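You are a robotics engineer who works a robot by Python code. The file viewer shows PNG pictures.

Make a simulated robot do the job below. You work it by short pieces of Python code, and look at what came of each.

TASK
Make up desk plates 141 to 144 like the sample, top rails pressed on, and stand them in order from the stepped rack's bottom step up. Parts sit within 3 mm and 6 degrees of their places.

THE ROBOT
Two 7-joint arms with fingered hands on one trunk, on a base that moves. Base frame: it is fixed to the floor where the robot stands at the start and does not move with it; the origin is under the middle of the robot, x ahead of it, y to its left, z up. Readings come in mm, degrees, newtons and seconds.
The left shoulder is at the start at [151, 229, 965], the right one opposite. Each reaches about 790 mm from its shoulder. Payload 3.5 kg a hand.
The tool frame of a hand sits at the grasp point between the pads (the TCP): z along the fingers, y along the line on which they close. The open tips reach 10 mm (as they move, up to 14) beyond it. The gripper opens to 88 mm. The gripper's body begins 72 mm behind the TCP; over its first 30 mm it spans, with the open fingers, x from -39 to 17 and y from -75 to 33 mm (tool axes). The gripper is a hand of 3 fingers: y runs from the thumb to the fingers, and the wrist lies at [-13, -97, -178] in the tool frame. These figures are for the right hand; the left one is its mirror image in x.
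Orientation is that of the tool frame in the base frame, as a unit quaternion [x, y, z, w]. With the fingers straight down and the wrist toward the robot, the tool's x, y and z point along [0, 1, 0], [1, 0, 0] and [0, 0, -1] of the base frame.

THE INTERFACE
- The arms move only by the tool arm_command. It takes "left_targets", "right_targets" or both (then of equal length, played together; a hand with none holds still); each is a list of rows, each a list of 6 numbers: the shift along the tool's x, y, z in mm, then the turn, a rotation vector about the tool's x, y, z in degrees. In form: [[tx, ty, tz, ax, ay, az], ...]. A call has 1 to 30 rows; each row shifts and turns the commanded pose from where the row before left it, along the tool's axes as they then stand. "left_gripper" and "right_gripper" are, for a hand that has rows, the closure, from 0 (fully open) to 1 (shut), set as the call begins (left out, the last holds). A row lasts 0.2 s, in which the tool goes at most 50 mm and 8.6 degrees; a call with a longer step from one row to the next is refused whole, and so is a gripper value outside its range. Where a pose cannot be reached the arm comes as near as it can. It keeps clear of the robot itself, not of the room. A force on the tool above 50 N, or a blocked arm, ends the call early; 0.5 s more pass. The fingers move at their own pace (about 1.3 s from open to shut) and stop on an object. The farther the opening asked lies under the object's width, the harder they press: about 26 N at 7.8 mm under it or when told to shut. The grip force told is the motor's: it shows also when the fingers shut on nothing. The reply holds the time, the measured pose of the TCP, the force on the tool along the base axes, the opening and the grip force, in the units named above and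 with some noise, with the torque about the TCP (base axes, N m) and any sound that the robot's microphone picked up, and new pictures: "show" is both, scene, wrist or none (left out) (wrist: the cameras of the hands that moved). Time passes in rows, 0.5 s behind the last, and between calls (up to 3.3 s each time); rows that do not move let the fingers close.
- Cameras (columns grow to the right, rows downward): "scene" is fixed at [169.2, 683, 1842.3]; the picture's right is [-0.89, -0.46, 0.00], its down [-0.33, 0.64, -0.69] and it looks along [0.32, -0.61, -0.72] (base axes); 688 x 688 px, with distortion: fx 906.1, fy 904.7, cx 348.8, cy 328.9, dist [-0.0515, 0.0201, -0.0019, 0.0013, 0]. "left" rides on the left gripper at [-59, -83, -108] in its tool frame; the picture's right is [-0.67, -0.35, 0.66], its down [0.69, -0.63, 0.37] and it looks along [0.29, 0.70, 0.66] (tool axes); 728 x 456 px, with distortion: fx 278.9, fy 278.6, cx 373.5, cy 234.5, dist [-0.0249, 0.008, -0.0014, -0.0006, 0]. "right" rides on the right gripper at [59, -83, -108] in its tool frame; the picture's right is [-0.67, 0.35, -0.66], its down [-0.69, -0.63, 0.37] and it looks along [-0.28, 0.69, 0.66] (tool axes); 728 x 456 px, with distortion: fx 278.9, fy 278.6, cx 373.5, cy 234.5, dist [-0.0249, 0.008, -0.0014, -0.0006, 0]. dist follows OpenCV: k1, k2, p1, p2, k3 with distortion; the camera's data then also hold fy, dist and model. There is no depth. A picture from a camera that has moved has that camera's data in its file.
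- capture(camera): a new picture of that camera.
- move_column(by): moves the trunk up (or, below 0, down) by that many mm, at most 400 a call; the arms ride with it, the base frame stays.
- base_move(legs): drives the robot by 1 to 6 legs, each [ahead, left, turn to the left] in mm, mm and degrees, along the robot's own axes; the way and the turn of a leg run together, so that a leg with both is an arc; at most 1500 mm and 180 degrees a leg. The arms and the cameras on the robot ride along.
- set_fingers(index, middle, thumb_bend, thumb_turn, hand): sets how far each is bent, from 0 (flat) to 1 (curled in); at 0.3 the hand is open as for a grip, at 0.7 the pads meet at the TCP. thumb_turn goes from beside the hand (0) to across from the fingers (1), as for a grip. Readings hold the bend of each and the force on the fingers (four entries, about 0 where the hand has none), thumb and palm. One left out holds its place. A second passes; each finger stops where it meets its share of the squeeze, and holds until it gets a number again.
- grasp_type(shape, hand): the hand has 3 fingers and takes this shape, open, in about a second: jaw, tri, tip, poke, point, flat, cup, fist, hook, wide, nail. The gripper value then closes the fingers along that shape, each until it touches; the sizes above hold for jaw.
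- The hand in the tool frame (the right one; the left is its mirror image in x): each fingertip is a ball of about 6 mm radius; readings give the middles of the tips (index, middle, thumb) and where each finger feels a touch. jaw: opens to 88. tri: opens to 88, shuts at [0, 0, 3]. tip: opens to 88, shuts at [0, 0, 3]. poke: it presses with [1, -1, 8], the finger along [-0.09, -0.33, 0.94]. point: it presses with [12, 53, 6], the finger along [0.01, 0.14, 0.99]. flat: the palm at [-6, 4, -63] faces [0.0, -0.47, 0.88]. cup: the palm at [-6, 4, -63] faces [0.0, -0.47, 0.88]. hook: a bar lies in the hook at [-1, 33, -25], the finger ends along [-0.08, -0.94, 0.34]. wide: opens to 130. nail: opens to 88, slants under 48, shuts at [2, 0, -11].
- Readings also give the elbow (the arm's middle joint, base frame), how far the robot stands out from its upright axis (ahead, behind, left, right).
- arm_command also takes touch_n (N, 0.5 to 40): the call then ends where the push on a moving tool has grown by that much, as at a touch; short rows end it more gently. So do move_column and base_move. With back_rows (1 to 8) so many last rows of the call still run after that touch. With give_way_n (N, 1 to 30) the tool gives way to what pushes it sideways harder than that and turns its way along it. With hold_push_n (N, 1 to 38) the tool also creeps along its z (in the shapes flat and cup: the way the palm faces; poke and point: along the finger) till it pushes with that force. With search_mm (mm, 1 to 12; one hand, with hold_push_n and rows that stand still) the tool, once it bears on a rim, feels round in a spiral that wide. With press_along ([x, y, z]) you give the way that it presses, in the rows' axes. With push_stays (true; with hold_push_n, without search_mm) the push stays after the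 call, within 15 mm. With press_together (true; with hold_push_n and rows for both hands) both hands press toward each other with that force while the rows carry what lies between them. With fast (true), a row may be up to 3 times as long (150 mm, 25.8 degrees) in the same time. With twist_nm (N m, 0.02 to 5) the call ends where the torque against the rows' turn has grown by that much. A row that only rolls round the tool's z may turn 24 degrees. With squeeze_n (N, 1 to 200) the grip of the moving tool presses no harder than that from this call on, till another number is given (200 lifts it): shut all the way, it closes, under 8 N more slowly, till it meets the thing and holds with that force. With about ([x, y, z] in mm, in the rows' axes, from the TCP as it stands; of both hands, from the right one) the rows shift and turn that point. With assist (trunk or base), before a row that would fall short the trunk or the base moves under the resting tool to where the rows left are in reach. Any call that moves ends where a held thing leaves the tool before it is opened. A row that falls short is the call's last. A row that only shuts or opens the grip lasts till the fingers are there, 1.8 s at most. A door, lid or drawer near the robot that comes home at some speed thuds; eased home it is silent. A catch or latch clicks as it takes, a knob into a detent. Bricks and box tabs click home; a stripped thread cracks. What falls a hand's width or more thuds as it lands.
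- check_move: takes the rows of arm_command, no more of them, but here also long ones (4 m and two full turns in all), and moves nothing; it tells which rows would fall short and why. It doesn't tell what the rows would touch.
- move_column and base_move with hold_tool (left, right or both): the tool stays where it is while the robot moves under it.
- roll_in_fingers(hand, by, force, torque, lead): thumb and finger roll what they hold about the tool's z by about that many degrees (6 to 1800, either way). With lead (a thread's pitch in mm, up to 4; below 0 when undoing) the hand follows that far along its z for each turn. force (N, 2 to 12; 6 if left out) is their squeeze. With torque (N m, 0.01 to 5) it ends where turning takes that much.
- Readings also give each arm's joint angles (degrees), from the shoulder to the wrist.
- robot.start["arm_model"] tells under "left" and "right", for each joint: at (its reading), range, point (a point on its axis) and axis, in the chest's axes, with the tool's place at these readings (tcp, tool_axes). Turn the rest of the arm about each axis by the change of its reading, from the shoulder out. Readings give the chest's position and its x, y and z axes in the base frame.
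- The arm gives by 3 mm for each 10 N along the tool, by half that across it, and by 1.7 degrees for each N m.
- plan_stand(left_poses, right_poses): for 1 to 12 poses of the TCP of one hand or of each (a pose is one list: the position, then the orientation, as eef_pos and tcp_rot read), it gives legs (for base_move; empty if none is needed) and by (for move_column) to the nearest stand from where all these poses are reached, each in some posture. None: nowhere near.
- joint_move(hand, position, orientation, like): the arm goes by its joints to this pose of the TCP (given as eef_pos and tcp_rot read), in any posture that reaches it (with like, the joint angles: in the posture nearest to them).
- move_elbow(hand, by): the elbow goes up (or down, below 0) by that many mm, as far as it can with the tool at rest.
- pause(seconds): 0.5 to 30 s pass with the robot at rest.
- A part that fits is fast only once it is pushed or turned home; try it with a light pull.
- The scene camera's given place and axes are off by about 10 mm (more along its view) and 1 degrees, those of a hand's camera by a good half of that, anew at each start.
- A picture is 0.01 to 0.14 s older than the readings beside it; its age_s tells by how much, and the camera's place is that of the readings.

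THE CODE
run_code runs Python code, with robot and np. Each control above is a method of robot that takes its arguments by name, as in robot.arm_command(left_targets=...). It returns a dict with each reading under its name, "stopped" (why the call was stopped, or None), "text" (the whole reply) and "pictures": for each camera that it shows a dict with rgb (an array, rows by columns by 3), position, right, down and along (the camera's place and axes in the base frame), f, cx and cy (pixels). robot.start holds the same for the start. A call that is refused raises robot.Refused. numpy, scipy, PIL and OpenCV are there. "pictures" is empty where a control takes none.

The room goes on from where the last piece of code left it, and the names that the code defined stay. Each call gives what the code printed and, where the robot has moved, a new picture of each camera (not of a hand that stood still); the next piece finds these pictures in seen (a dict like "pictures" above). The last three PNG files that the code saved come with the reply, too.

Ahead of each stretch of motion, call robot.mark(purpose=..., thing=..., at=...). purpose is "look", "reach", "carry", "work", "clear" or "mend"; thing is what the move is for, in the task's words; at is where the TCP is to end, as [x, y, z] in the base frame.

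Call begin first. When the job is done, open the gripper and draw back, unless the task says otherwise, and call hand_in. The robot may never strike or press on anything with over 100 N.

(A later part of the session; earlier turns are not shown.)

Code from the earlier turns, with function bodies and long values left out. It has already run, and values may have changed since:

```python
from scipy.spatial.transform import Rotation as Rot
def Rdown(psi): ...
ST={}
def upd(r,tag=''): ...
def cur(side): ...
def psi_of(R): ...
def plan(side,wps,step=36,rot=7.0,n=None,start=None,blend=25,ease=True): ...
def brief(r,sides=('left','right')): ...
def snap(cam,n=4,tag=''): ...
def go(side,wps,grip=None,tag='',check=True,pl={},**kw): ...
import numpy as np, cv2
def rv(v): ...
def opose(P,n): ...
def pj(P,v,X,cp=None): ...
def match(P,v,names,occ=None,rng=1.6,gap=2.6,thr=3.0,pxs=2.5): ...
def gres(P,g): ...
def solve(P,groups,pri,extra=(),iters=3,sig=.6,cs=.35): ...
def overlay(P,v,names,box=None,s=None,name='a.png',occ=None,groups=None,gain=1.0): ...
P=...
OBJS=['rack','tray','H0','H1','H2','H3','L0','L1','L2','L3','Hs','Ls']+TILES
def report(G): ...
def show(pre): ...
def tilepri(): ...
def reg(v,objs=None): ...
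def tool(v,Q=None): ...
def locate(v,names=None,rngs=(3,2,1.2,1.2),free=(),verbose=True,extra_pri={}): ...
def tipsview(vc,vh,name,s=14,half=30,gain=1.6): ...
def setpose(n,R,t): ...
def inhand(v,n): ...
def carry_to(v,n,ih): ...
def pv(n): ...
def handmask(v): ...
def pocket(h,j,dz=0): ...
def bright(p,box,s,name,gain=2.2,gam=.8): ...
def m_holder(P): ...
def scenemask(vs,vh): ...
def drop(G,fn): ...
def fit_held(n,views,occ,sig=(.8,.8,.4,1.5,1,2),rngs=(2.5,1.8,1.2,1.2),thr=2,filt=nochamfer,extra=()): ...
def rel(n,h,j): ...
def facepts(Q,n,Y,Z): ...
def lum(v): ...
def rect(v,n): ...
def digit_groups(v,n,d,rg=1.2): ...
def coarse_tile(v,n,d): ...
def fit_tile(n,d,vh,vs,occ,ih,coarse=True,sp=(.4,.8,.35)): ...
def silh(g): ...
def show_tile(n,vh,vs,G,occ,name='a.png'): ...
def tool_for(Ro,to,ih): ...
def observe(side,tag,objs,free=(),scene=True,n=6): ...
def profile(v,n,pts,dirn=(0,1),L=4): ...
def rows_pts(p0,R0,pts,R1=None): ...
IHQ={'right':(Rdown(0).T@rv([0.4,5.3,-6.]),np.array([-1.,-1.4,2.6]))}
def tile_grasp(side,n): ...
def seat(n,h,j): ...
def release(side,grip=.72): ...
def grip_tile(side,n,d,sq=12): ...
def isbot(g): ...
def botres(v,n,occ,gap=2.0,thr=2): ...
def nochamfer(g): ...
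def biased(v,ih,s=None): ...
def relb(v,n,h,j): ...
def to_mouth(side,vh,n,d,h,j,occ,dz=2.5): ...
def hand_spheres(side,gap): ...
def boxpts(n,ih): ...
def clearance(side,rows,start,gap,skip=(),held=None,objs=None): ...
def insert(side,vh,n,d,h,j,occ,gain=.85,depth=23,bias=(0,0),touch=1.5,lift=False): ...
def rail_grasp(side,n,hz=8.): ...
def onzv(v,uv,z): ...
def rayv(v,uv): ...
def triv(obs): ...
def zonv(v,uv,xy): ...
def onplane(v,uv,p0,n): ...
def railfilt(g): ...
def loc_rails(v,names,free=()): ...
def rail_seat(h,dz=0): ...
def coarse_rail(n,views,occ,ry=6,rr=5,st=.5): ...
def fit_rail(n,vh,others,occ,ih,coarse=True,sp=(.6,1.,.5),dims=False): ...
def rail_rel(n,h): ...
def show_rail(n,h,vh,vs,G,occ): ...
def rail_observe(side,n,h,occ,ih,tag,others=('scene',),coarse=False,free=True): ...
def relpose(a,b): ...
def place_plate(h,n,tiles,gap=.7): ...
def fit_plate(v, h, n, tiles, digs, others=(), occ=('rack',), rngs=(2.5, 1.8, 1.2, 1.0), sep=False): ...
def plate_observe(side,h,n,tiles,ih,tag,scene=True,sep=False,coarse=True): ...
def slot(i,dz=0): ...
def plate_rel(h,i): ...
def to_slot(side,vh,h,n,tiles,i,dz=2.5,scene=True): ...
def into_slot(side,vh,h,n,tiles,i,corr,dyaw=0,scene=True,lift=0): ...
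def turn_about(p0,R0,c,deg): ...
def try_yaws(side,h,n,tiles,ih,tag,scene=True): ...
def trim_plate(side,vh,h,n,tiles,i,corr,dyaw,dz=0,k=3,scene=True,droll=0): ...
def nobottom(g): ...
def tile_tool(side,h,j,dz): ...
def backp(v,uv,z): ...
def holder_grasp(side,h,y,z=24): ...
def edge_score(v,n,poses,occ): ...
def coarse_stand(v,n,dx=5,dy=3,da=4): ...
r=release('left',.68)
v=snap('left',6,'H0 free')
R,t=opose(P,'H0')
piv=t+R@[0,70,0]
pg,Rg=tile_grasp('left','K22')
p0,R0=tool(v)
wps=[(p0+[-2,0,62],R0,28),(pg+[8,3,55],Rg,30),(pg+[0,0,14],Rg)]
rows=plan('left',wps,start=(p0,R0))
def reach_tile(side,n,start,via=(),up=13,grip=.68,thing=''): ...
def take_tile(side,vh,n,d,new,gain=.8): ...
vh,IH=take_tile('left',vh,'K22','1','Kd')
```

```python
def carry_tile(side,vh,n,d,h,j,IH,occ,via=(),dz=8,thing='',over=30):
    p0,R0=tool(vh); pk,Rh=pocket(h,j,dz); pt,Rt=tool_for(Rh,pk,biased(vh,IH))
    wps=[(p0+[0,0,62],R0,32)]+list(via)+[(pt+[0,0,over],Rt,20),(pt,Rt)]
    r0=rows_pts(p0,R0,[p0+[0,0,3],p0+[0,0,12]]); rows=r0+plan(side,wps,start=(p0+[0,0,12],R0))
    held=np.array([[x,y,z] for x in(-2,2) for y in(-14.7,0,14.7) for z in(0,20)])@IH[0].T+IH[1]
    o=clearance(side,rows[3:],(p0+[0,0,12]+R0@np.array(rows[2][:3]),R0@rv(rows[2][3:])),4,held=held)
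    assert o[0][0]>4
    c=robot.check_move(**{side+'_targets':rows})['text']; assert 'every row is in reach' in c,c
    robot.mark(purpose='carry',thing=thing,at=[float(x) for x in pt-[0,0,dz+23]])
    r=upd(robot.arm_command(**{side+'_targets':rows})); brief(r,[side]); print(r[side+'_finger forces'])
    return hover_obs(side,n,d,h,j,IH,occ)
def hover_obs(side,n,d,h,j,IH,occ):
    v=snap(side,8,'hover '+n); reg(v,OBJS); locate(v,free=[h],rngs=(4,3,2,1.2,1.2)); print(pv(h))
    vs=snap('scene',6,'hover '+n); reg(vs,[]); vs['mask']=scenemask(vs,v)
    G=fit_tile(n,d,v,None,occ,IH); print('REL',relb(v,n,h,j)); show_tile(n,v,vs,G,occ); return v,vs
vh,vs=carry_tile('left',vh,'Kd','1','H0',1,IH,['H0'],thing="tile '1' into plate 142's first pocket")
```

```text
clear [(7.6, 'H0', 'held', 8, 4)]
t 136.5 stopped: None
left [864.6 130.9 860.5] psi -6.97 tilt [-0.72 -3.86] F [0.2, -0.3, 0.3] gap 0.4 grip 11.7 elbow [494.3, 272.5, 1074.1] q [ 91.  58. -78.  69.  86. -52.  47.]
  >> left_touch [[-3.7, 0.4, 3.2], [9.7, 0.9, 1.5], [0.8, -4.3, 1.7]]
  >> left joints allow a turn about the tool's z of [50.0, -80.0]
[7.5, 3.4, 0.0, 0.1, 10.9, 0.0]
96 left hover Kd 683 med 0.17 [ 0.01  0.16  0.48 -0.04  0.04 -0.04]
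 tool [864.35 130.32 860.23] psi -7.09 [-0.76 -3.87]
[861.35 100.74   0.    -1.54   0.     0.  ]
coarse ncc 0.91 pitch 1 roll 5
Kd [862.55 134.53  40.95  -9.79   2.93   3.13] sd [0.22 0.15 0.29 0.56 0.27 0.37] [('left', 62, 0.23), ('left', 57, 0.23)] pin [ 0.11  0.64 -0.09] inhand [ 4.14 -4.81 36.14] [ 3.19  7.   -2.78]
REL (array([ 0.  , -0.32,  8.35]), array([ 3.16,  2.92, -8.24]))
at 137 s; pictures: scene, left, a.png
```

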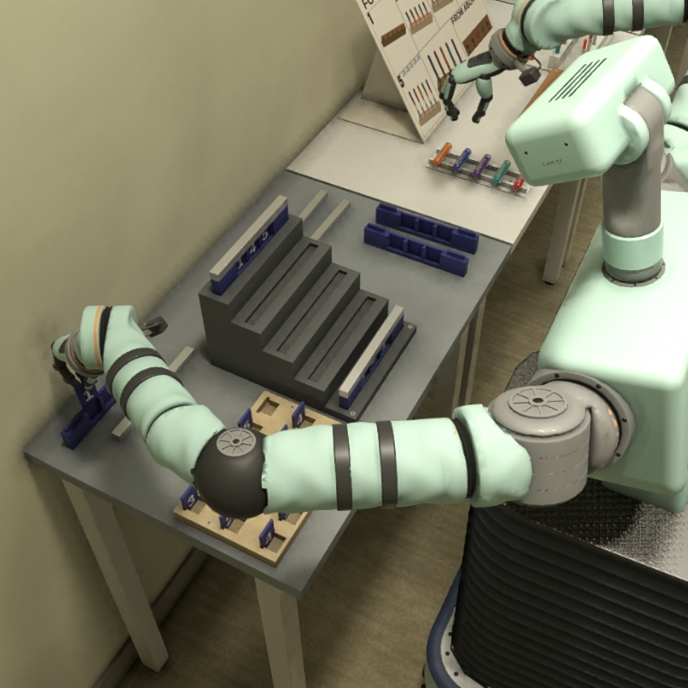

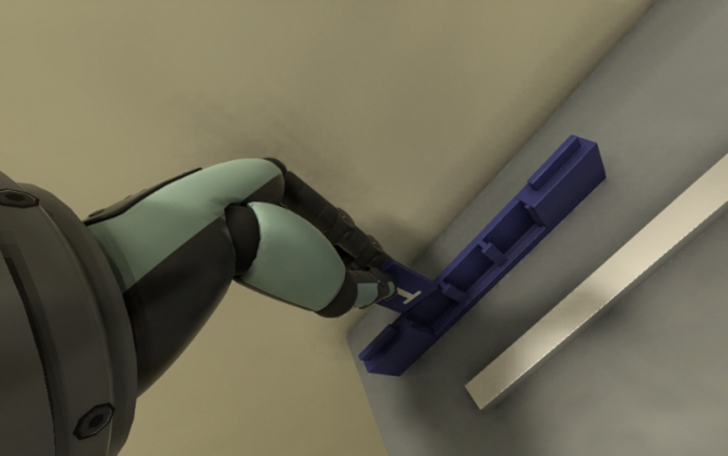

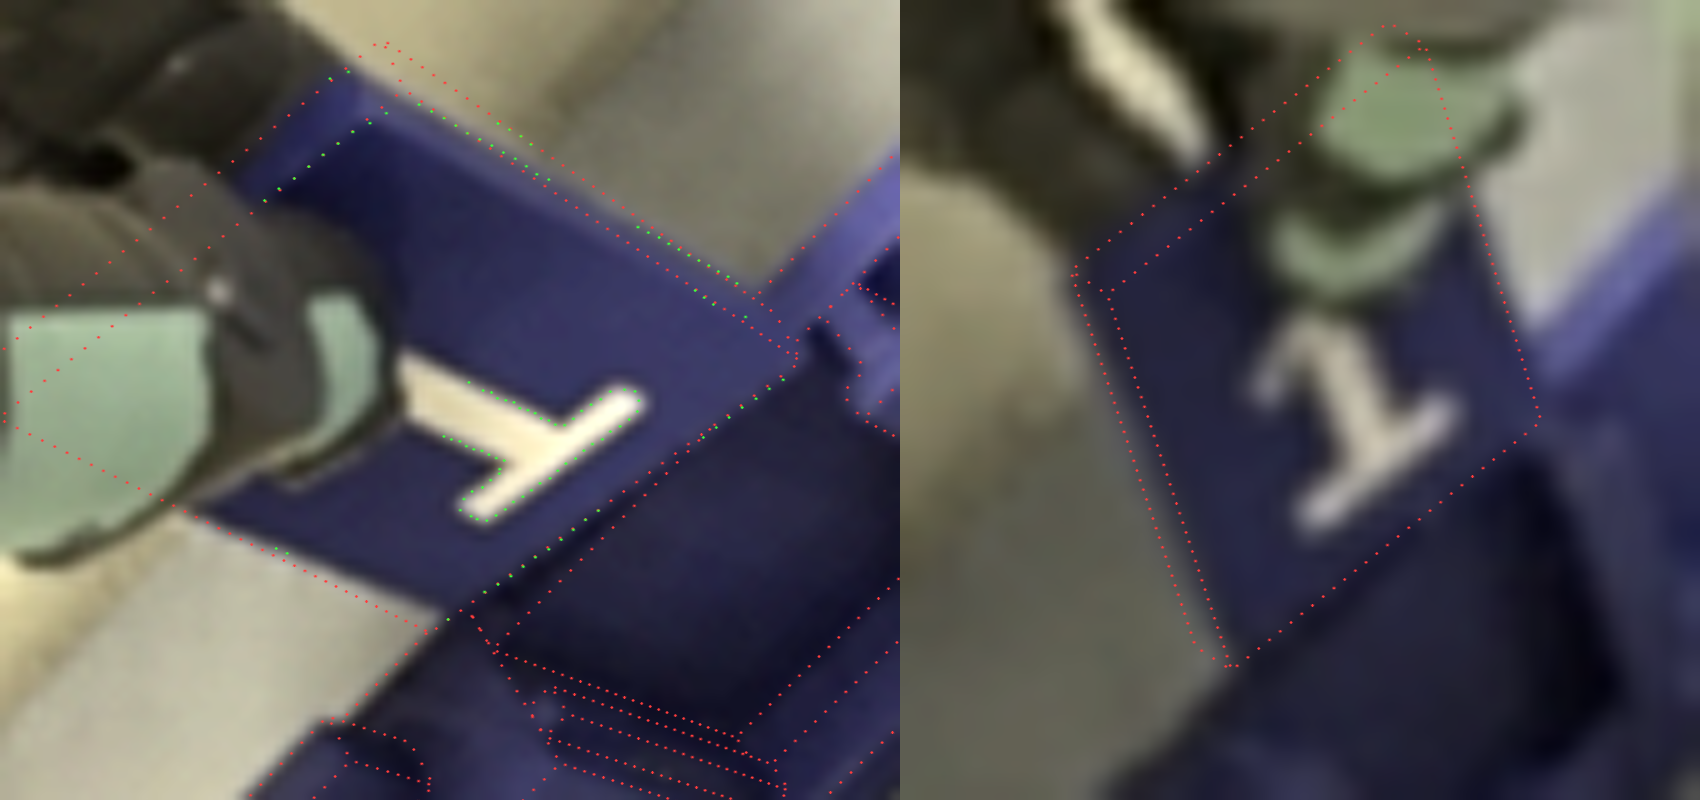

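```python
import io,contextlib
def fit_tile2(n,d,vh,vs,occ,ih,yaws=(-16,-12,-8,-4,0,4,8),sp=(.6,1.,.4)):
    gp=ih[1]+ih[0]@[0,0,P['k.h']-6]; res=[]
    for a in yaws:
        Ri=ih[0]@rv([0,0,a]); iha=(Ri,gp-Ri@[0,0,P['k.h']-6])
        with contextlib.redirect_stdout(io.StringIO()):
            G=fit_tile(n,d,vh,vs,occ,iha,coarse=True,sp=sp)
            i2=inhand(vh,n); iha=(i2[0],gp-i2[0]@[0,0,P['k.h']-6]); G=fit_tile(n,d,vh,vs,occ,iha,coarse=False,sp=sp)
        sc=sum(float(np.exp(-(gres(P,g)/.3)**2).sum()) for g in G); i2=inhand(vh,n)
        res.append((sc,a,pv(n).copy(),iha)); print(a,round(sc,1),i2[1],Rot.from_matrix(Rdown(0)@i2[0]).as_rotvec(degrees=True))
    b=max(res,key=lambda x:x[0]); return fit_tile(n,d,vh,vs,occ,b[3],coarse=False,sp=sp)
G=fit_tile2('Kd','1',vh,None,['H0'],IH); print('REL',relb(vh,'Kd','H0',1)); show_tile('Kd',vh,vs,G,['H0'])
```

```text
-16 60.3 [ 2.25 -4.66 36.15] [ 0.24  5.39 -0.82]
-12 60.3 [ 2.25 -4.66 36.15] [ 0.24  5.39 -0.82]
-8 67.4 [ 3.89 -4.78 36.27] [ 2.77  7.47 -4.46]
-4 60.4 [ 2.25 -4.66 36.15] [ 0.24  5.38 -0.8 ]
0 67.7 [ 3.92 -4.78 36.27] [ 2.83  7.45 -4.33]
4 100.2 [ 3.15 -4.88 36.16] [-1.18  7.07 -5.97]
8 63.3 [ 4.16 -4.77 36.19] [ 3.17  7.02 -2.71]
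Kd [862.36 133.56  40.92 -13.12  -1.41   3.06] sd [0.25 0.14 0.33 0.35 0.25 0.33] [('left', 99, 0.19), ('left', 58, 0.15)] pin [ 1.52  0.68 -0.11] inhand [ 3.15 -4.88 36.16] [-1.18  7.07 -5.97]
REL (array([-0.16, -1.3 ,  8.32]), array([ -1.1 ,   3.19, -11.58]))
at 137 s; pictures: a.png
```

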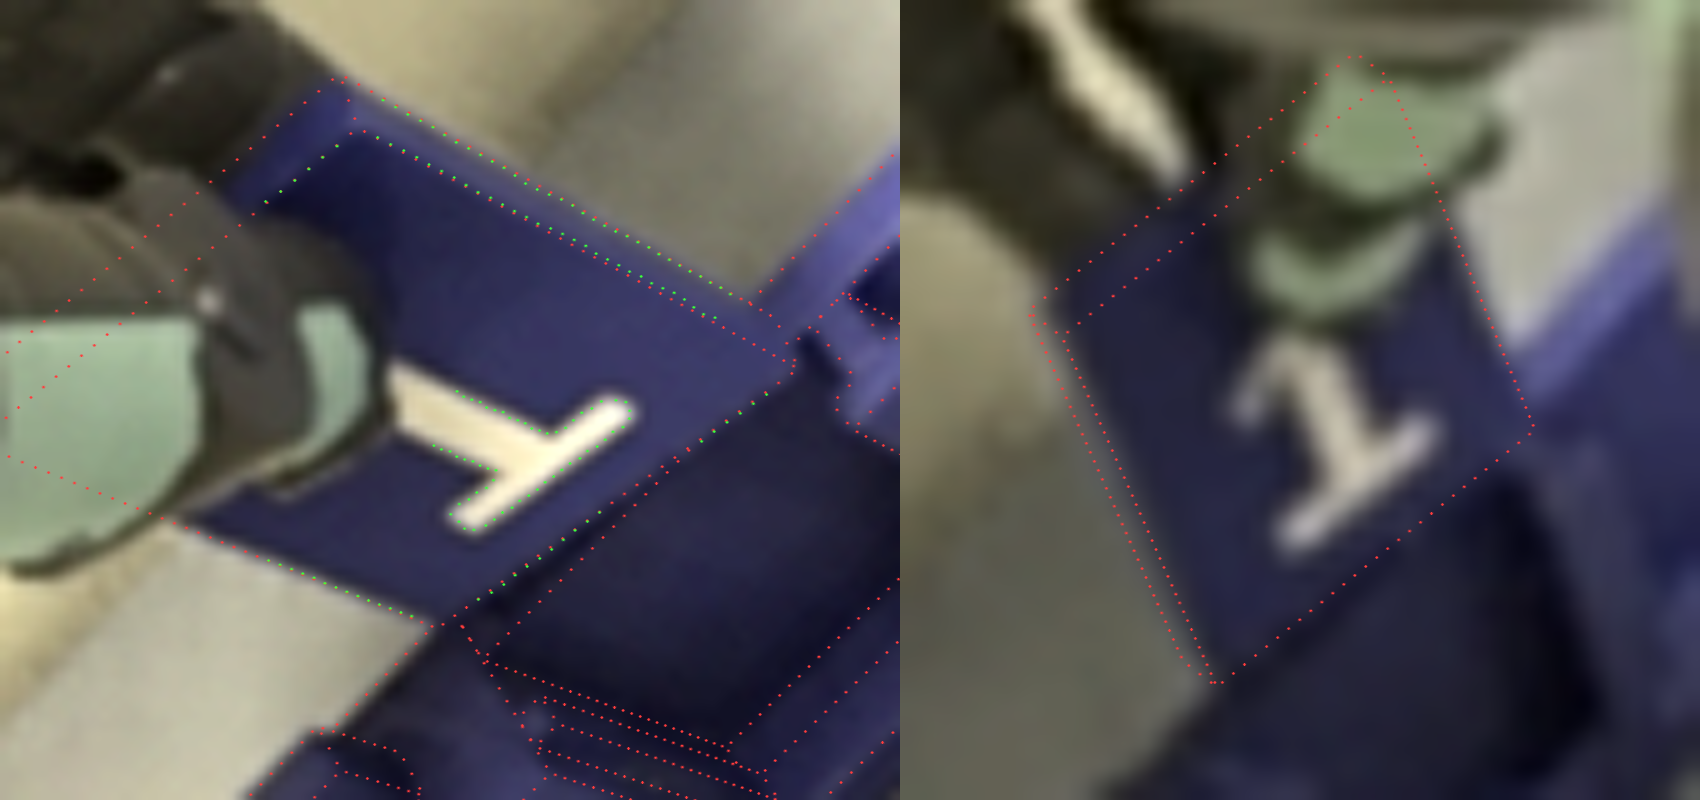

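```python
def joint_tile(n,d,vh,vs,h,j,occ,ih,sp=(1.5,1.5,1.)):
    # hand view + scene view, the scene view tied to the holder
    gp=ih[1]+ih[0]@[0,0,P['k.h']-6]; k0=pv(n).copy(); keys=['x','y','z','yaw','rx','ry']
    def pin(Q):
        p,R=tool(vh,Q); Ro,to=opose(Q,n); return (R.T@(to+Ro@[0,0,Q['k.h']-6]-p)-gp)/np.array(sp)
    for rg in(1.5,1.2,1.0):
        Gh=match(P,vs,[h],occ=occ+[n],rng=rg,gap=1.2,thr=4,pxs=1.0)
        solve(P,Gh,{'v%d.%d'%(vs['id'],i):(0,1.5) for i in range(3)},cs=.3)
    for rg in(1.2,1.0,1.0):
        G=drop(match(P,vh,[n],occ=occ,rng=rg,gap=2.0,thr=2,pxs=1.5),nochamfer)+digit_groups(vh,n,d,rg)
        G+=drop(match(P,vs,[n],occ=occ,rng=rg,gap=.3,thr=8,pxs=1.0),lambda g:nochamfer(g)&silh(g))+digit_groups(vs,n,d,.8)
        sd=solve(P,G,{n+'.'+k:(k0[i],5) for i,k in enumerate(keys)},[pin],cs=.3,sig=.4)
    print('scene off',np.array([P['v%d.%d'%(vs['id'],i)] for i in range(3)]),[(len(g['m']),round(float(np.median(np.abs(gres(P,g)))),2)) for g in Gh+G],'pin',pin(P)*sp,'sd',np.array(list(sd.values())))
    pk,Rh=pocket(h,j); R,t=opose(P,n); print('JOINT REL',Rh.T@(t-pk),Rot.from_matrix(Rh.T@R).as_rotvec(degrees=True)); return G+Gh
keep=pv('Kd').copy(); ih=inhand(vh,'Kd')
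G=joint_tile('Kd','1',vh,vs,'H0',1,['H0'],ih)
u=pj(P,vs,opose(P,'Kd')[1][None])[0].astype(int)
overlay(P,vs,['H0','Kd'],occ=['H0','Kd'],box=(u[0]-35,u[1]-35,u[0]+35,u[1]+45),s=13,gain=1.5,groups=G)
for k,x in zip(['x','y','z','yaw','rx','ry'],keep): P['Kd.'+k]=x
```

```text
scene off [0. 0. 0.] [(193, 0.13), (97, 0.19), (58, 0.14), (20, 0.42), (71, 0.17)] pin [-0.38 -0.64 -1.01] sd [0.14 0.09 0.18 0.33 0.26 0.32]
JOINT REL [-0.57 -1.52  8.85] [ -1.24   3.1  -12.16]
at 137 s; pictures: a.png
```

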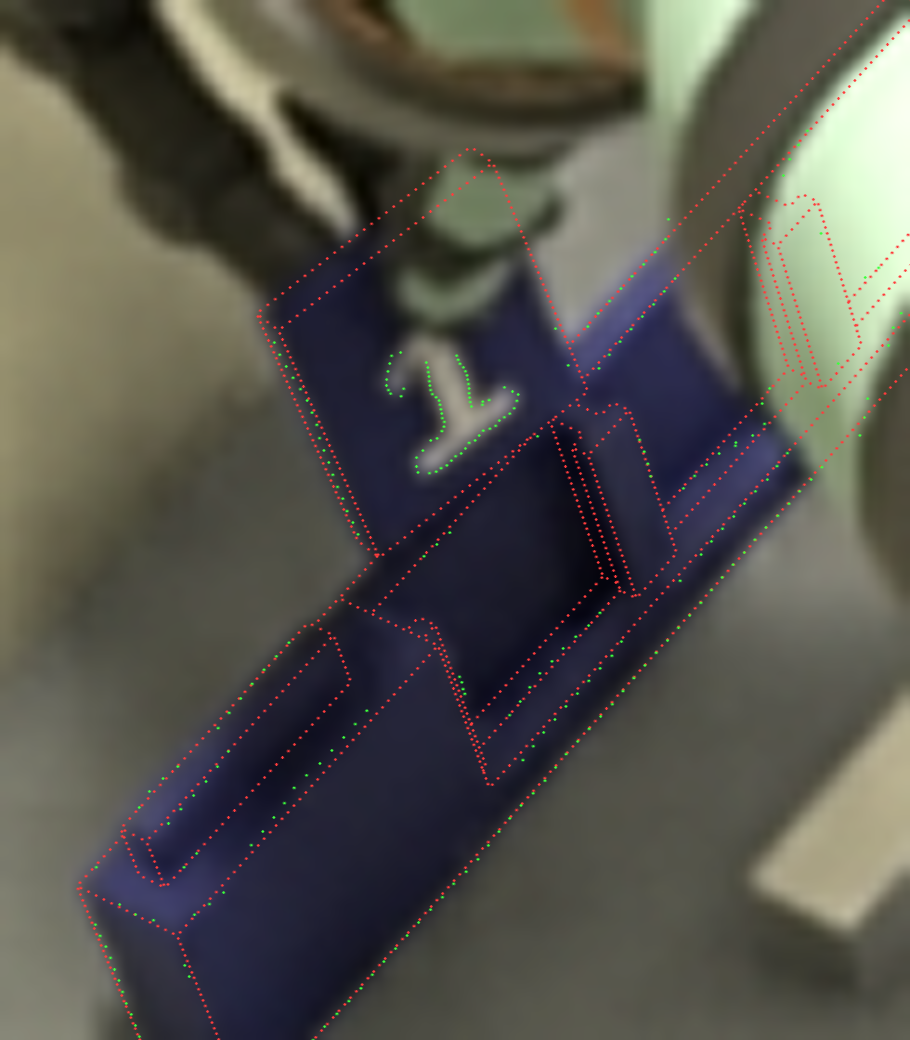

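```python
SB=1.0
G=fit_tile('Kd','1',vh,None,['H0'],ih,coarse=False)
def to_mouth(side,vh,n,d,h,j,occ,dz=2.5,joint=True):
    ih=inhand(vh,n); pk,Rh=pocket(h,j,dz); pt,Rt=tool_for(Rh,pk,biased(vh,ih))
    ang=np.degrees(Rot.from_matrix(tool(vh)[1].T@Rt).magnitude())
    r=go(side,[(pt+[0,0,2],Rt,1.5),(pt,Rt)],pl=dict(start=tool(vh),n=3 if ang<5 else 5))
    v,vs=observe(side,'mouth '+n,OBJS,free=[h],n=8); print(pv(h),'arm err',Rh.T@(tool(v)[0]-pt))
    G=fit_tile(n,d,v,None,occ,ih,coarse=False); print('REL',relb(v,n,h,j)); show_tile(n,v,vs,G,occ)
    if joint:
        keep=pv(n).copy(); joint_tile(n,d,v,vs,h,j,occ,inhand(v,n))
        for k,x in zip(['x','y','z','yaw','rx','ry'],keep): P[n+'.'+k]=x
    return v,vs
vh,vs=to_mouth('left',vh,'Kd','1','H0',1,['H0'])
```

```text
Kd [862.37 133.57  40.87 -13.21  -1.56   3.26] sd [0.22 0.13 0.29 0.34 0.26 0.35] [('left', 99, 0.19), ('left', 58, 0.15)] pin [0.08 0.14 0.07] inhand [ 3.17 -4.87 36.22] [-1.31  7.29 -6.05]
t 137.8 stopped: None
left [862.9 132.6 853.8] psi 4.48 tilt [ 1.58 -7.08] F [0.1, 0.2, 0.3] gap 0.4 grip 11.6 elbow [497.2, 272.0, 1081.8] q [ 93.  58. -83.  74.  72. -57.  73.]
  >> left_touch [[-3.7, -1.2, 2.4], [9.9, 0.3, 2.1], [1.7, -3.7, 1.0]]
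  >> left joints allow a turn about the tool's z of [70.0, -80.0]
98 left mouth Kd 663 med 0.15 [ 0.34 -0.44  0.3  -0.08  0.06  0.02]
 tool [862.86 132.1  854.36] psi 4.51 [ 1.59 -7.01]
[861.26 100.81   0.    -1.5    0.     0.  ] arm err [-0.43  0.71  0.21]
Kd [862.15 135.8   34.91  -1.58  -0.05   0.4 ] sd [0.21 0.18 0.27 0.44 0.26 0.33] [('left', 94, 0.2), ('left', 59, 0.18)] pin [-0.02  0.02  0.1 ] inhand [ 3.09 -4.95 36.3 ] [-1.44  7.46 -6.15]
REL (array([-0.52,  0.6 ,  2.63]), array([-0.05,  0.4 , -0.08]))
scene off [0. 0. 0.] [(216, 0.16), (94, 0.23), (59, 0.18), (3, 0.47), (55, 0.29)] pin [-0.31 -0.49 -0.75] sd [0.16 0.14 0.23 0.42 0.28 0.33]
JOINT REL [-0.51  0.63  2.55] [-0.08  0.34 -0.56]
at 138 s; pictures: scene, left, a.png
```

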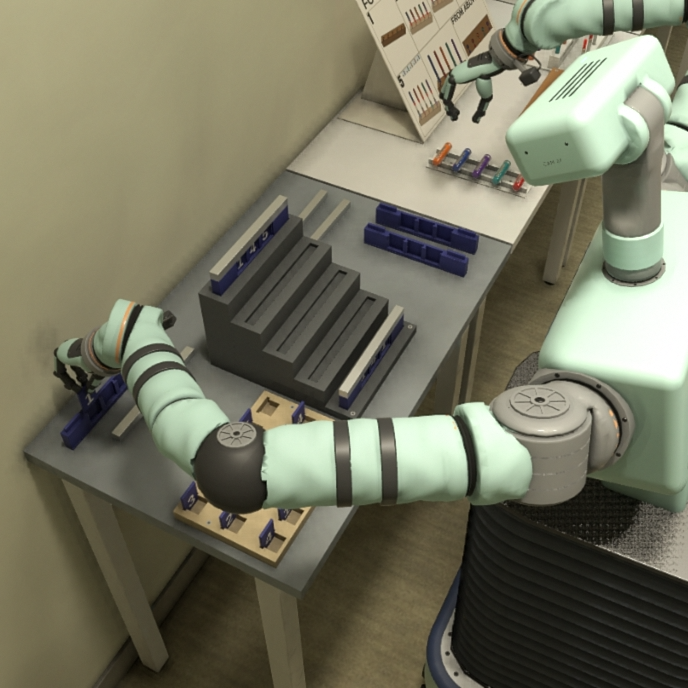

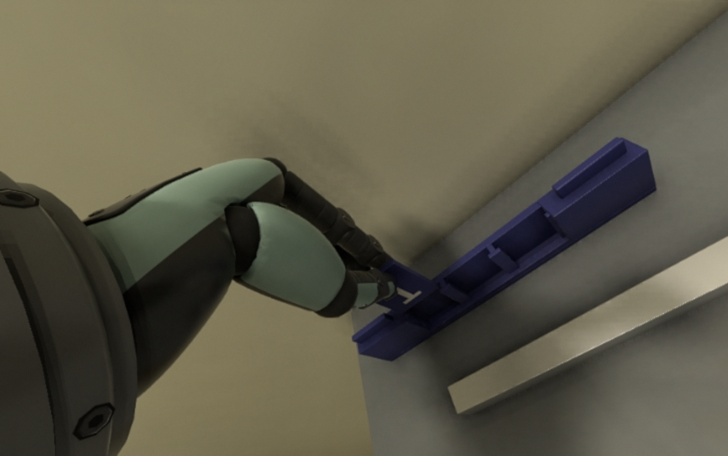

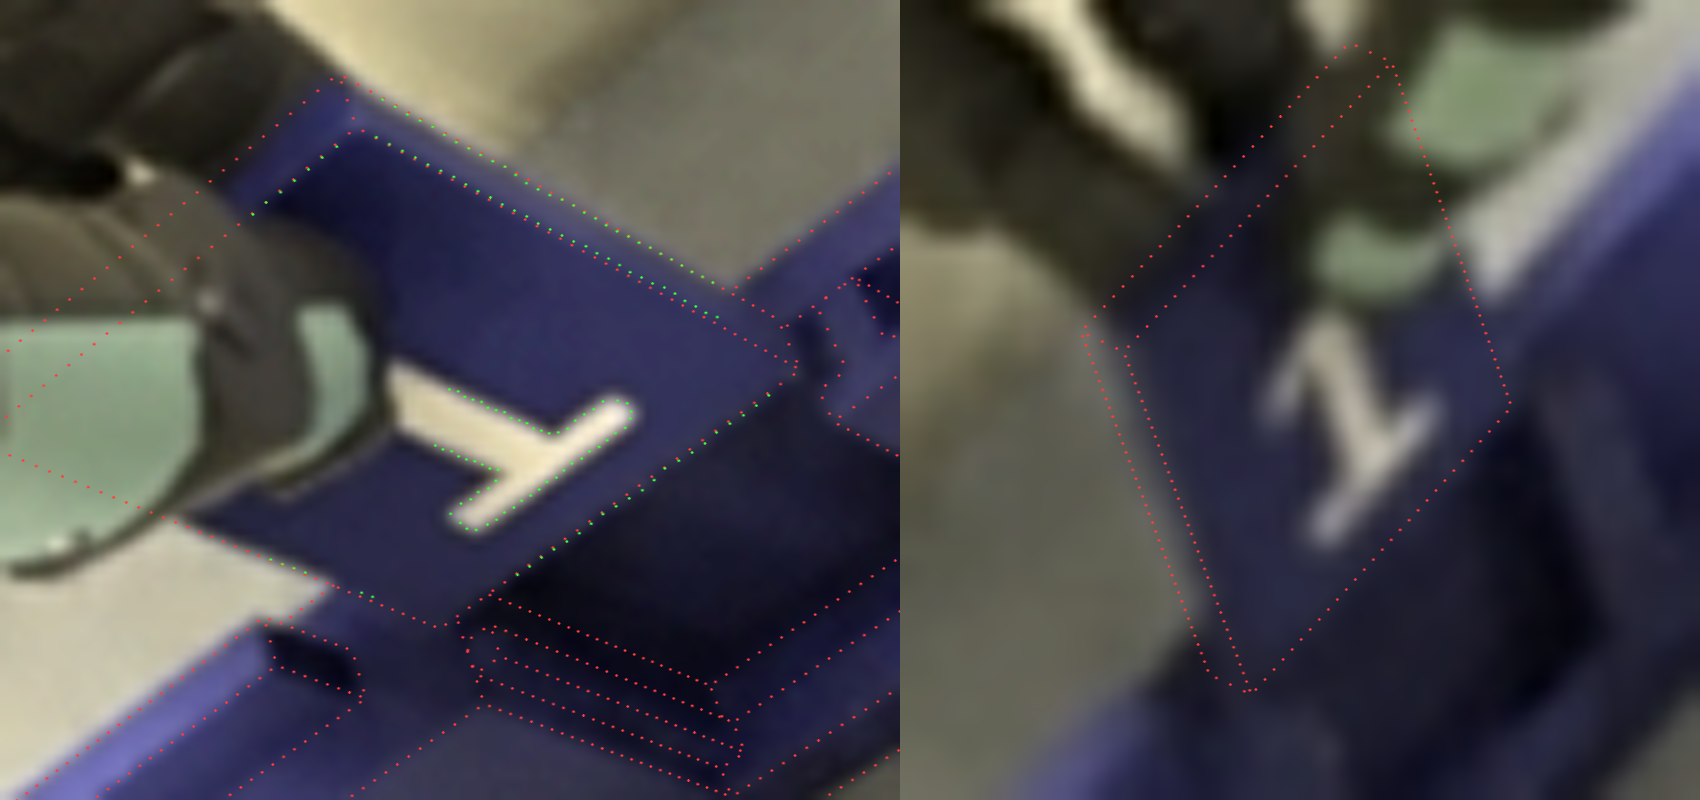

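```python
r,vh=insert('left',vh,'Kd','1','H0',1,['H0'],gain=.7)
```

```text
t 140.8 stopped: None
left [862.2 132.6 828.5] psi 4.47 tilt [ 1.74 -7.07] F [-0.4, 0.0, 0.9] gap 0.0 grip 12.1 elbow [500.7, 274.0, 1063.6] q [ 90.  56. -83.  73.  69. -54.  74.]
  >> left_touch [[-3.7, -0.6, 2.9], [9.0, 0.1, 2.6], [-0.6, -3.8, 3.2]]
  >> left joints allow a turn about the tool's z of [20.0, -80.0]
100 left in Kd 771 med 0.17 [ 1.05 -0.1   1.06 -0.09  0.43  0.05]
 tool [862.76 132.22 828.75] psi 4.50 [ 1.61 -6.62]
[861.11 100.61   0.    -1.51   0.     0.  ]
Kd [862.63 135.37   9.1   -0.33  -0.25  -1.38] sd [0.22 0.21 0.29 0.78 0.3  0.38] [('left', 45, 0.12), ('left', 60, 0.14)] pin [-0.39 -0.48  0.15] inhand [ 2.46 -4.2  36.58] [-1.67  5.31 -4.85]
REL (array([  0.12,   0.39, -23.18]), array([-0.24, -1.38,  1.18]))
at 141 s; pictures: scene, left, a.png
```

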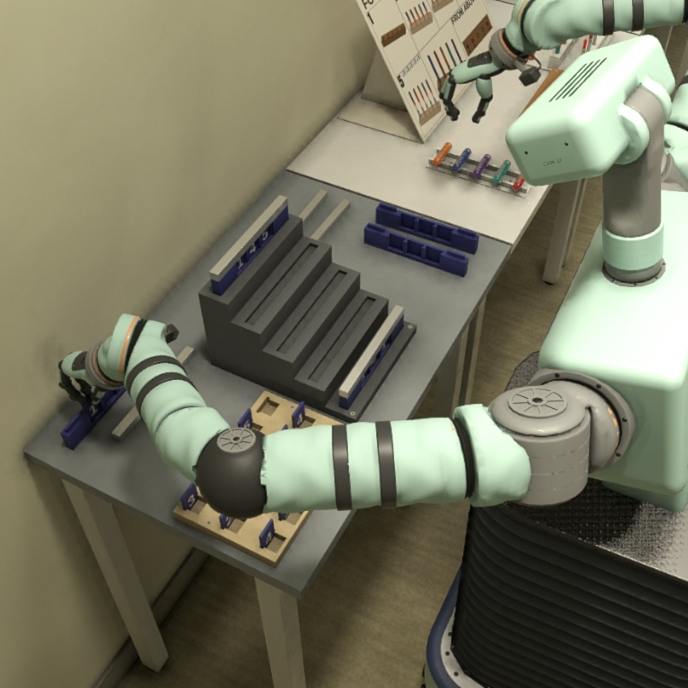

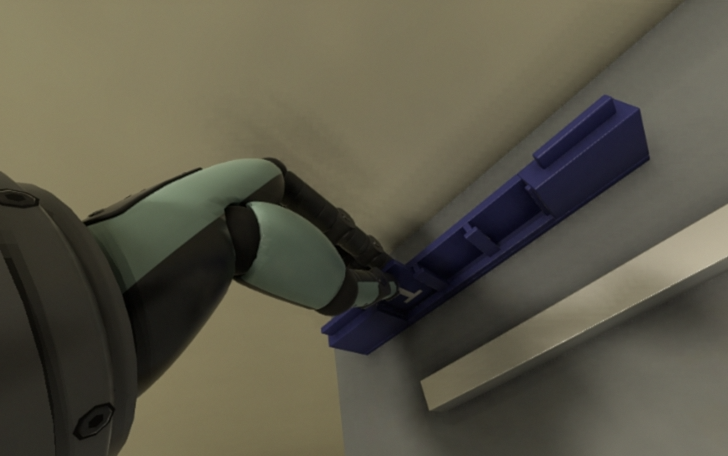

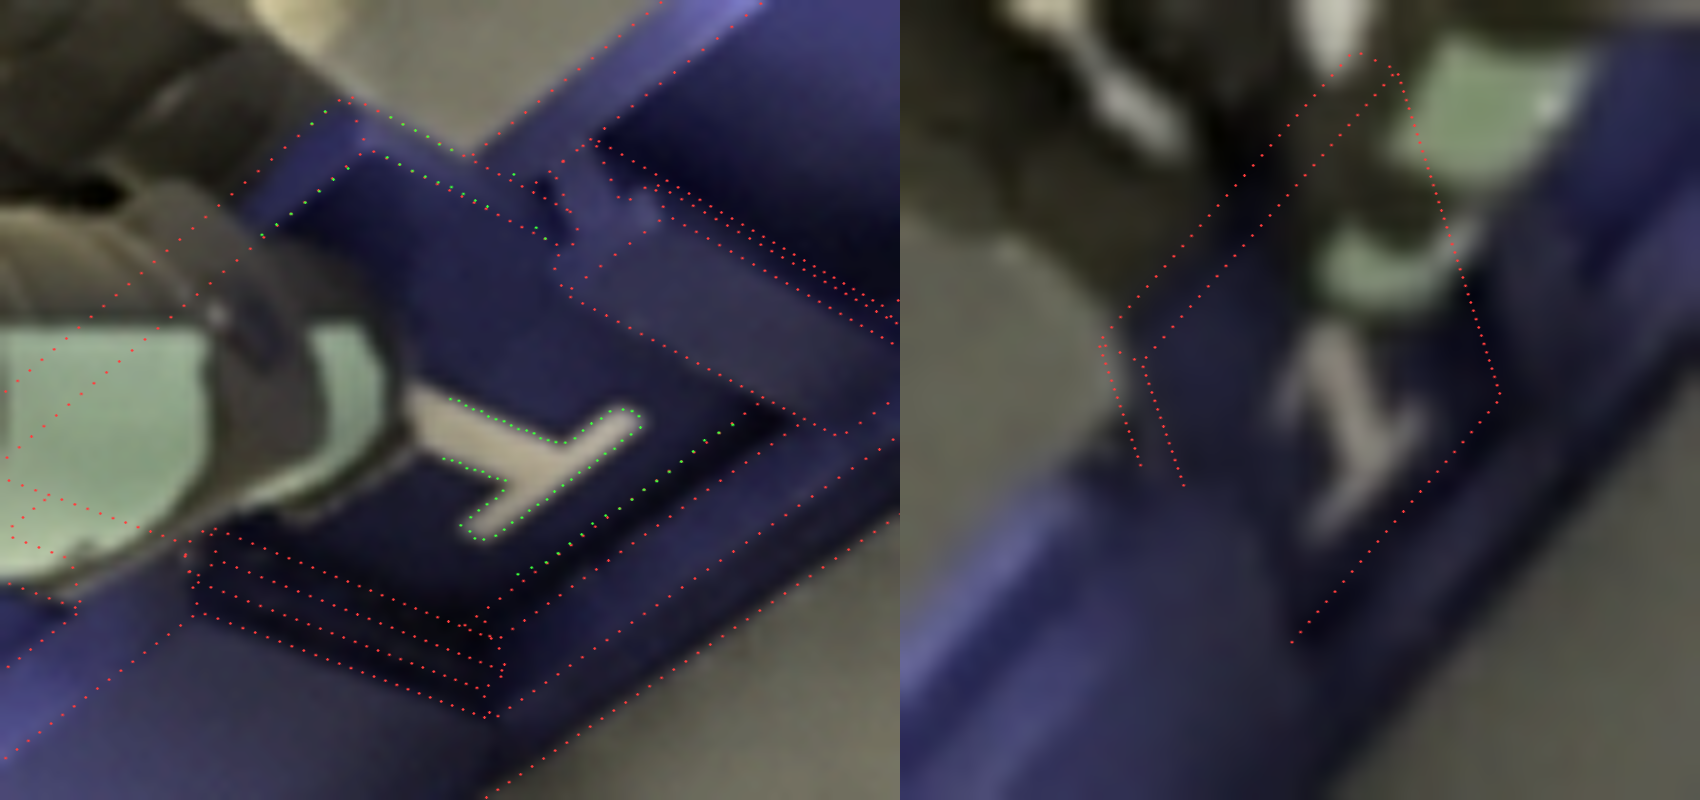

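```python
IHQ['left']=(Rdown(0).T@rv([-.4,6,-5.5]),np.array([1.5,-1.4,2.6]))
def let_tile(side,n,h,j,thing):
    p0,R0=cur(side); robot.mark(purpose='clear',thing=thing,at=[float(x) for x in p0+[0,0,45]])
    r=release(side,.69); seat(n,h,j); OBJS.append(n)
    v=snap(side,6,'released '+n); reg(v,OBJS); locate(v,free=[h]); print(pv(h)); seat(n,h,j)
    show_tile(n,v,None,None,[h],name='b.png'); return v
v=let_tile('left','Kd','H0',1,"tile '1' in plate 142")
p0,R0=tool(v)
vh=reach_tile('left','K23',(p0,R0),via=[(p0+[-3,0,48],R0,25)],thing="tile '4' for plate 142")
```

```text
t 142.4 stopped: None
left [862.2 132.5 828.6] psi 4.47 tilt [ 1.74 -7.07] F [-1.2, -0.4, -0.6] gap 24.4 grip 0.1 elbow [500.7, 274.0, 1063.6] q [ 90.  56. -83.  73.  69. -54.  74.]
  >> left_mean force [0.12, 0.12, 0.08]
  >> right_mean force [-0.12, -0.17, -0.18]
  >> left joints allow a turn about the tool's z of [20.0, -80.0]
102 left released Kd 737 med 0.16 [ 0.4   0.14  0.35 -0.09  0.06  0.07]
 tool [862.68 132.44 828.76] psi 4.52 [ 1.61 -7.  ]
[861.32 100.92   0.    -1.45   0.     0.  ]
clear [(11.6, 'K23', 'hand', 8, 10)]
t 144.9 stopped: None
left [655.6 150.7 835.5] psi 4.13 tilt [ 0.62 -6.06] F [-0.3, -0.2, 1.2] gap 25.6 grip 0.0 elbow [386.8, 377.6, 1107.9] q [ 86.  87. -86. 129.  57. -69. 107.]
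  >> left joints allow a turn about the tool's z of [30.0, -50.0]
103 left pre K23 1219 med 0.22 [-0.42 -0.19  1.16 -0.04 -0.01  0.02]
 tool [654.76 150.04 836.3 ] psi 4.12 [ 0.64 -6.1 ]
K23 [652.18 152.02   5.    -1.04   0.    -0.22] err [ 1.36 -0.56 12.67]
at 145 s; pictures: scene, left, b.png, a.png
```

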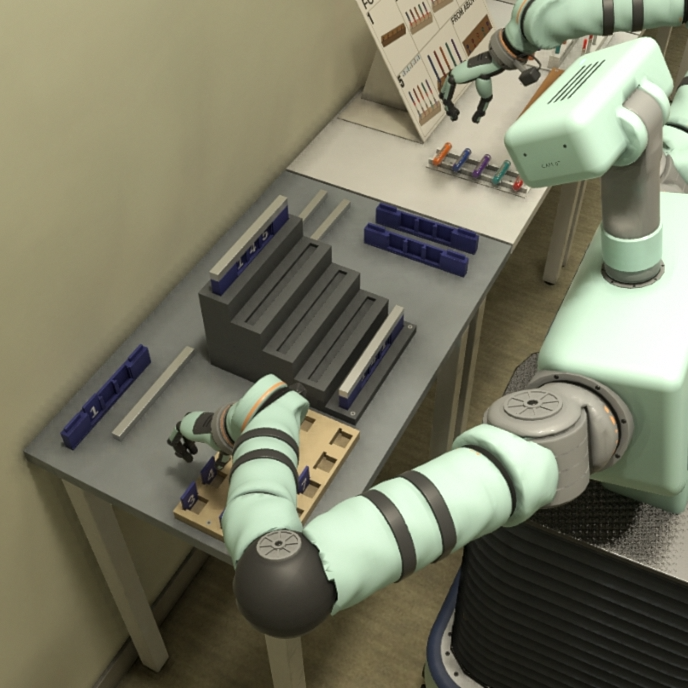

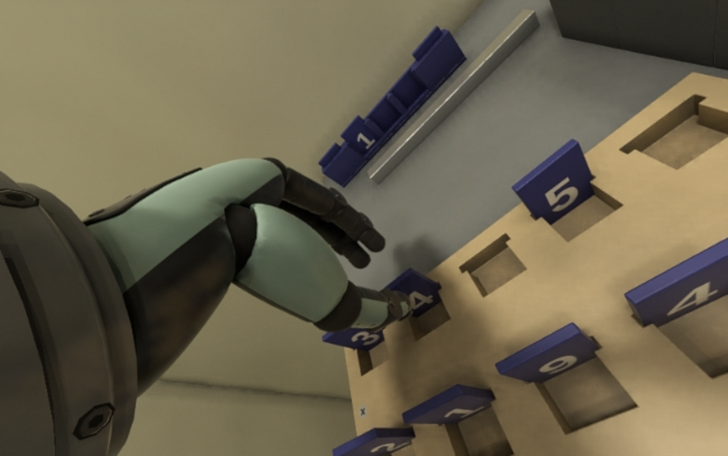

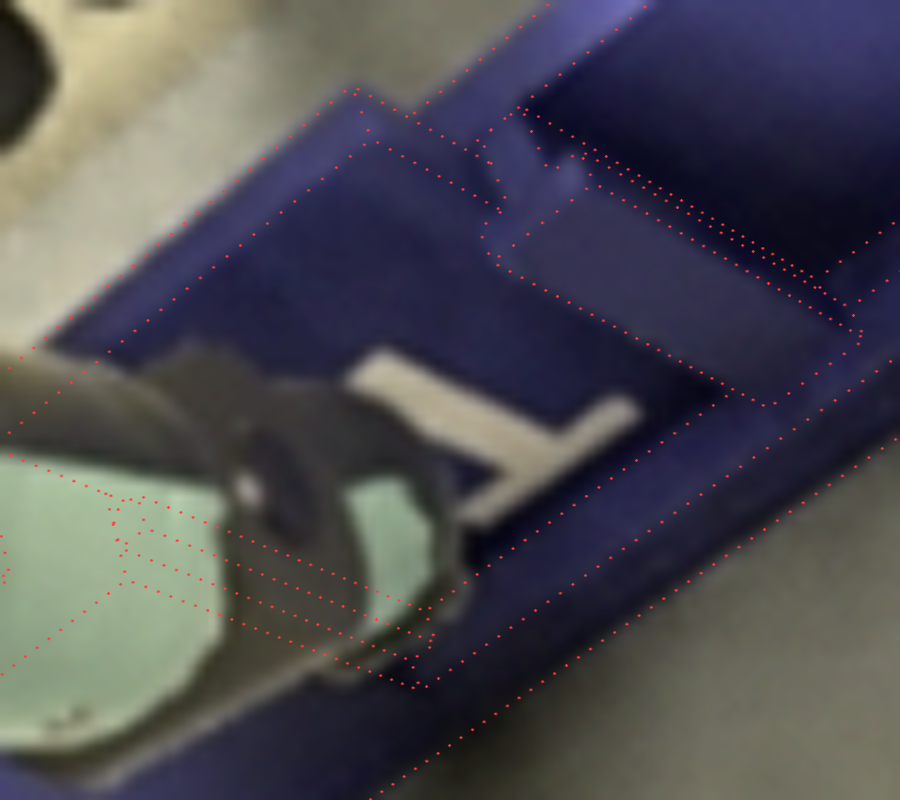

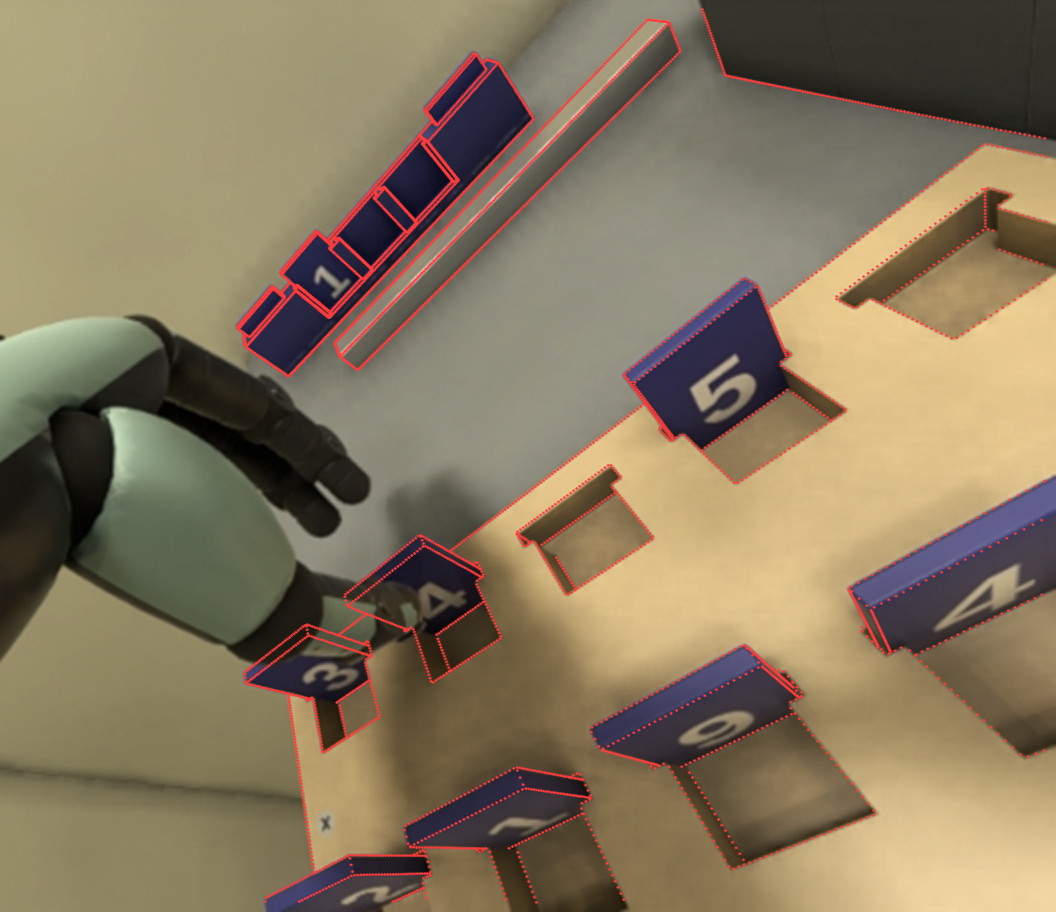

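```python
vh,IH=take_tile('left',vh,'K23','4','Ke',gain=.4)
a=Rot.from_matrix(Rdown(0)@IH[0]).as_rotvec(degrees=True); assert abs(a[2]+5.5)<3 and abs(a[1]-6)<4 and ST['left_finger_gap']<3
vh,vs=carry_tile('left',vh,'Ke','4','H0',0,IH,['H0','Kd'],thing="tile '4' into plate 142's middle pocket",dz=7)
```

```text
t 145.8 stopped: None
left [652.4 151.  823.2] psi 4.12 tilt [ 0.79 -6.06] F [-0.1, 0.0, 0.2] gap 25.6 grip 0.1 elbow [386.5, 376.0, 1099.4] q [ 84.  86. -86. 128.  54. -69. 108.]
  >> left joints allow a turn about the tool's z of [30.0, -50.0]
t 147.4 stopped: None
left [651.9 151.4 822.9] psi 4.12 tilt [ 0.79 -6.06] F [0.2, -0.8, -0.1] gap 2.4 grip 12.1 elbow [384.0, 375.6, 1100.7] q [ 84.  86. -86. 128.  54. -69. 108.]
  >> left_mean force [0.1, 0.08, 0.03]
  >> left_touch [[-5.6, -0.2, 1.7], [10.3, 1.1, 3.1], [-1.5, -4.4, 2.1]]
  >> right_mean force [-0.16, 0.09, 0.04]
  >> left joints allow a turn about the tool's z of [30.0, -50.0]
[[-6.2, 4.1, 3.4], [8.9, 4.5, 3.3], [0.0, -6.7, 1.5]] [6.6, 3.6, 0.0, 0.0, 10.6, 0.0]
104 left grip K23 1239 med 0.24 [ 0.8   0.1  -0.07 -0.02 -0.06 -0.01]
 tool [653.75 150.62 822.79] psi 4.07 [ 0.68 -6.08]
K23 [652.37 151.88   5.22  -0.04  -0.16   2.09] sd [0.14 0.13 0.17 0.46 0.21 0.26] [('left', 70, 0.08), ('left', 75, 0.1)] pin [-0.16  1.53 -0.03] inhand [ 1.21 -4.98 34.37] [-0.55  8.2  -4.13]
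clear [(4.2, 'Kd', 'held', 8, 4), (6.3, 'H0', 'held', 8, 6)]
t 150.2 stopped: None
left [861.5  99.3 857.9] psi 2.50 tilt [ 0.58 -8.01] F [-0.1, -0.6, -0.6] gap 1.8 grip 12.2 elbow [501.2, 262.5, 1078.1] q [ 93.  55. -83.  76.  71. -57.  76.]
  >> left_touch [[-6.5, -0.1, 2.7], [10.4, 1.6, 2.3], [-1.7, -3.9, 1.7]]
  >> left joints allow a turn about the tool's z of [70.0, -80.0]
[7.1, 3.7, 0.0, 0.1, 10.8, 0.0]
105 left hover Ke 735 med 0.13 [-0.03  0.51  0.09 -0.04  0.14  0.01]
 tool [861.23  99.01 857.92] psi 2.51 [ 0.53 -7.88]
[861.26 101.06   0.    -1.55   0.     0.  ]
coarse ncc 0.97 pitch 0 roll 0
Ke [861.09 100.84  40.19   0.38   0.79  -0.17] sd [0.22 0.16 0.26 0.49 0.21 0.33] [('left', 74, 0.21), ('left', 73, 0.12)] pin [ 0.03 -0.17  0.1 ] inhand [ 1.73 -4.85 34.51] [ 0.46  7.71 -2.19]
REL (array([-0.69, -0.61,  7.91]), array([ 0.8 , -0.16,  1.93]))
at 150 s; pictures: scene, left, a.png
```

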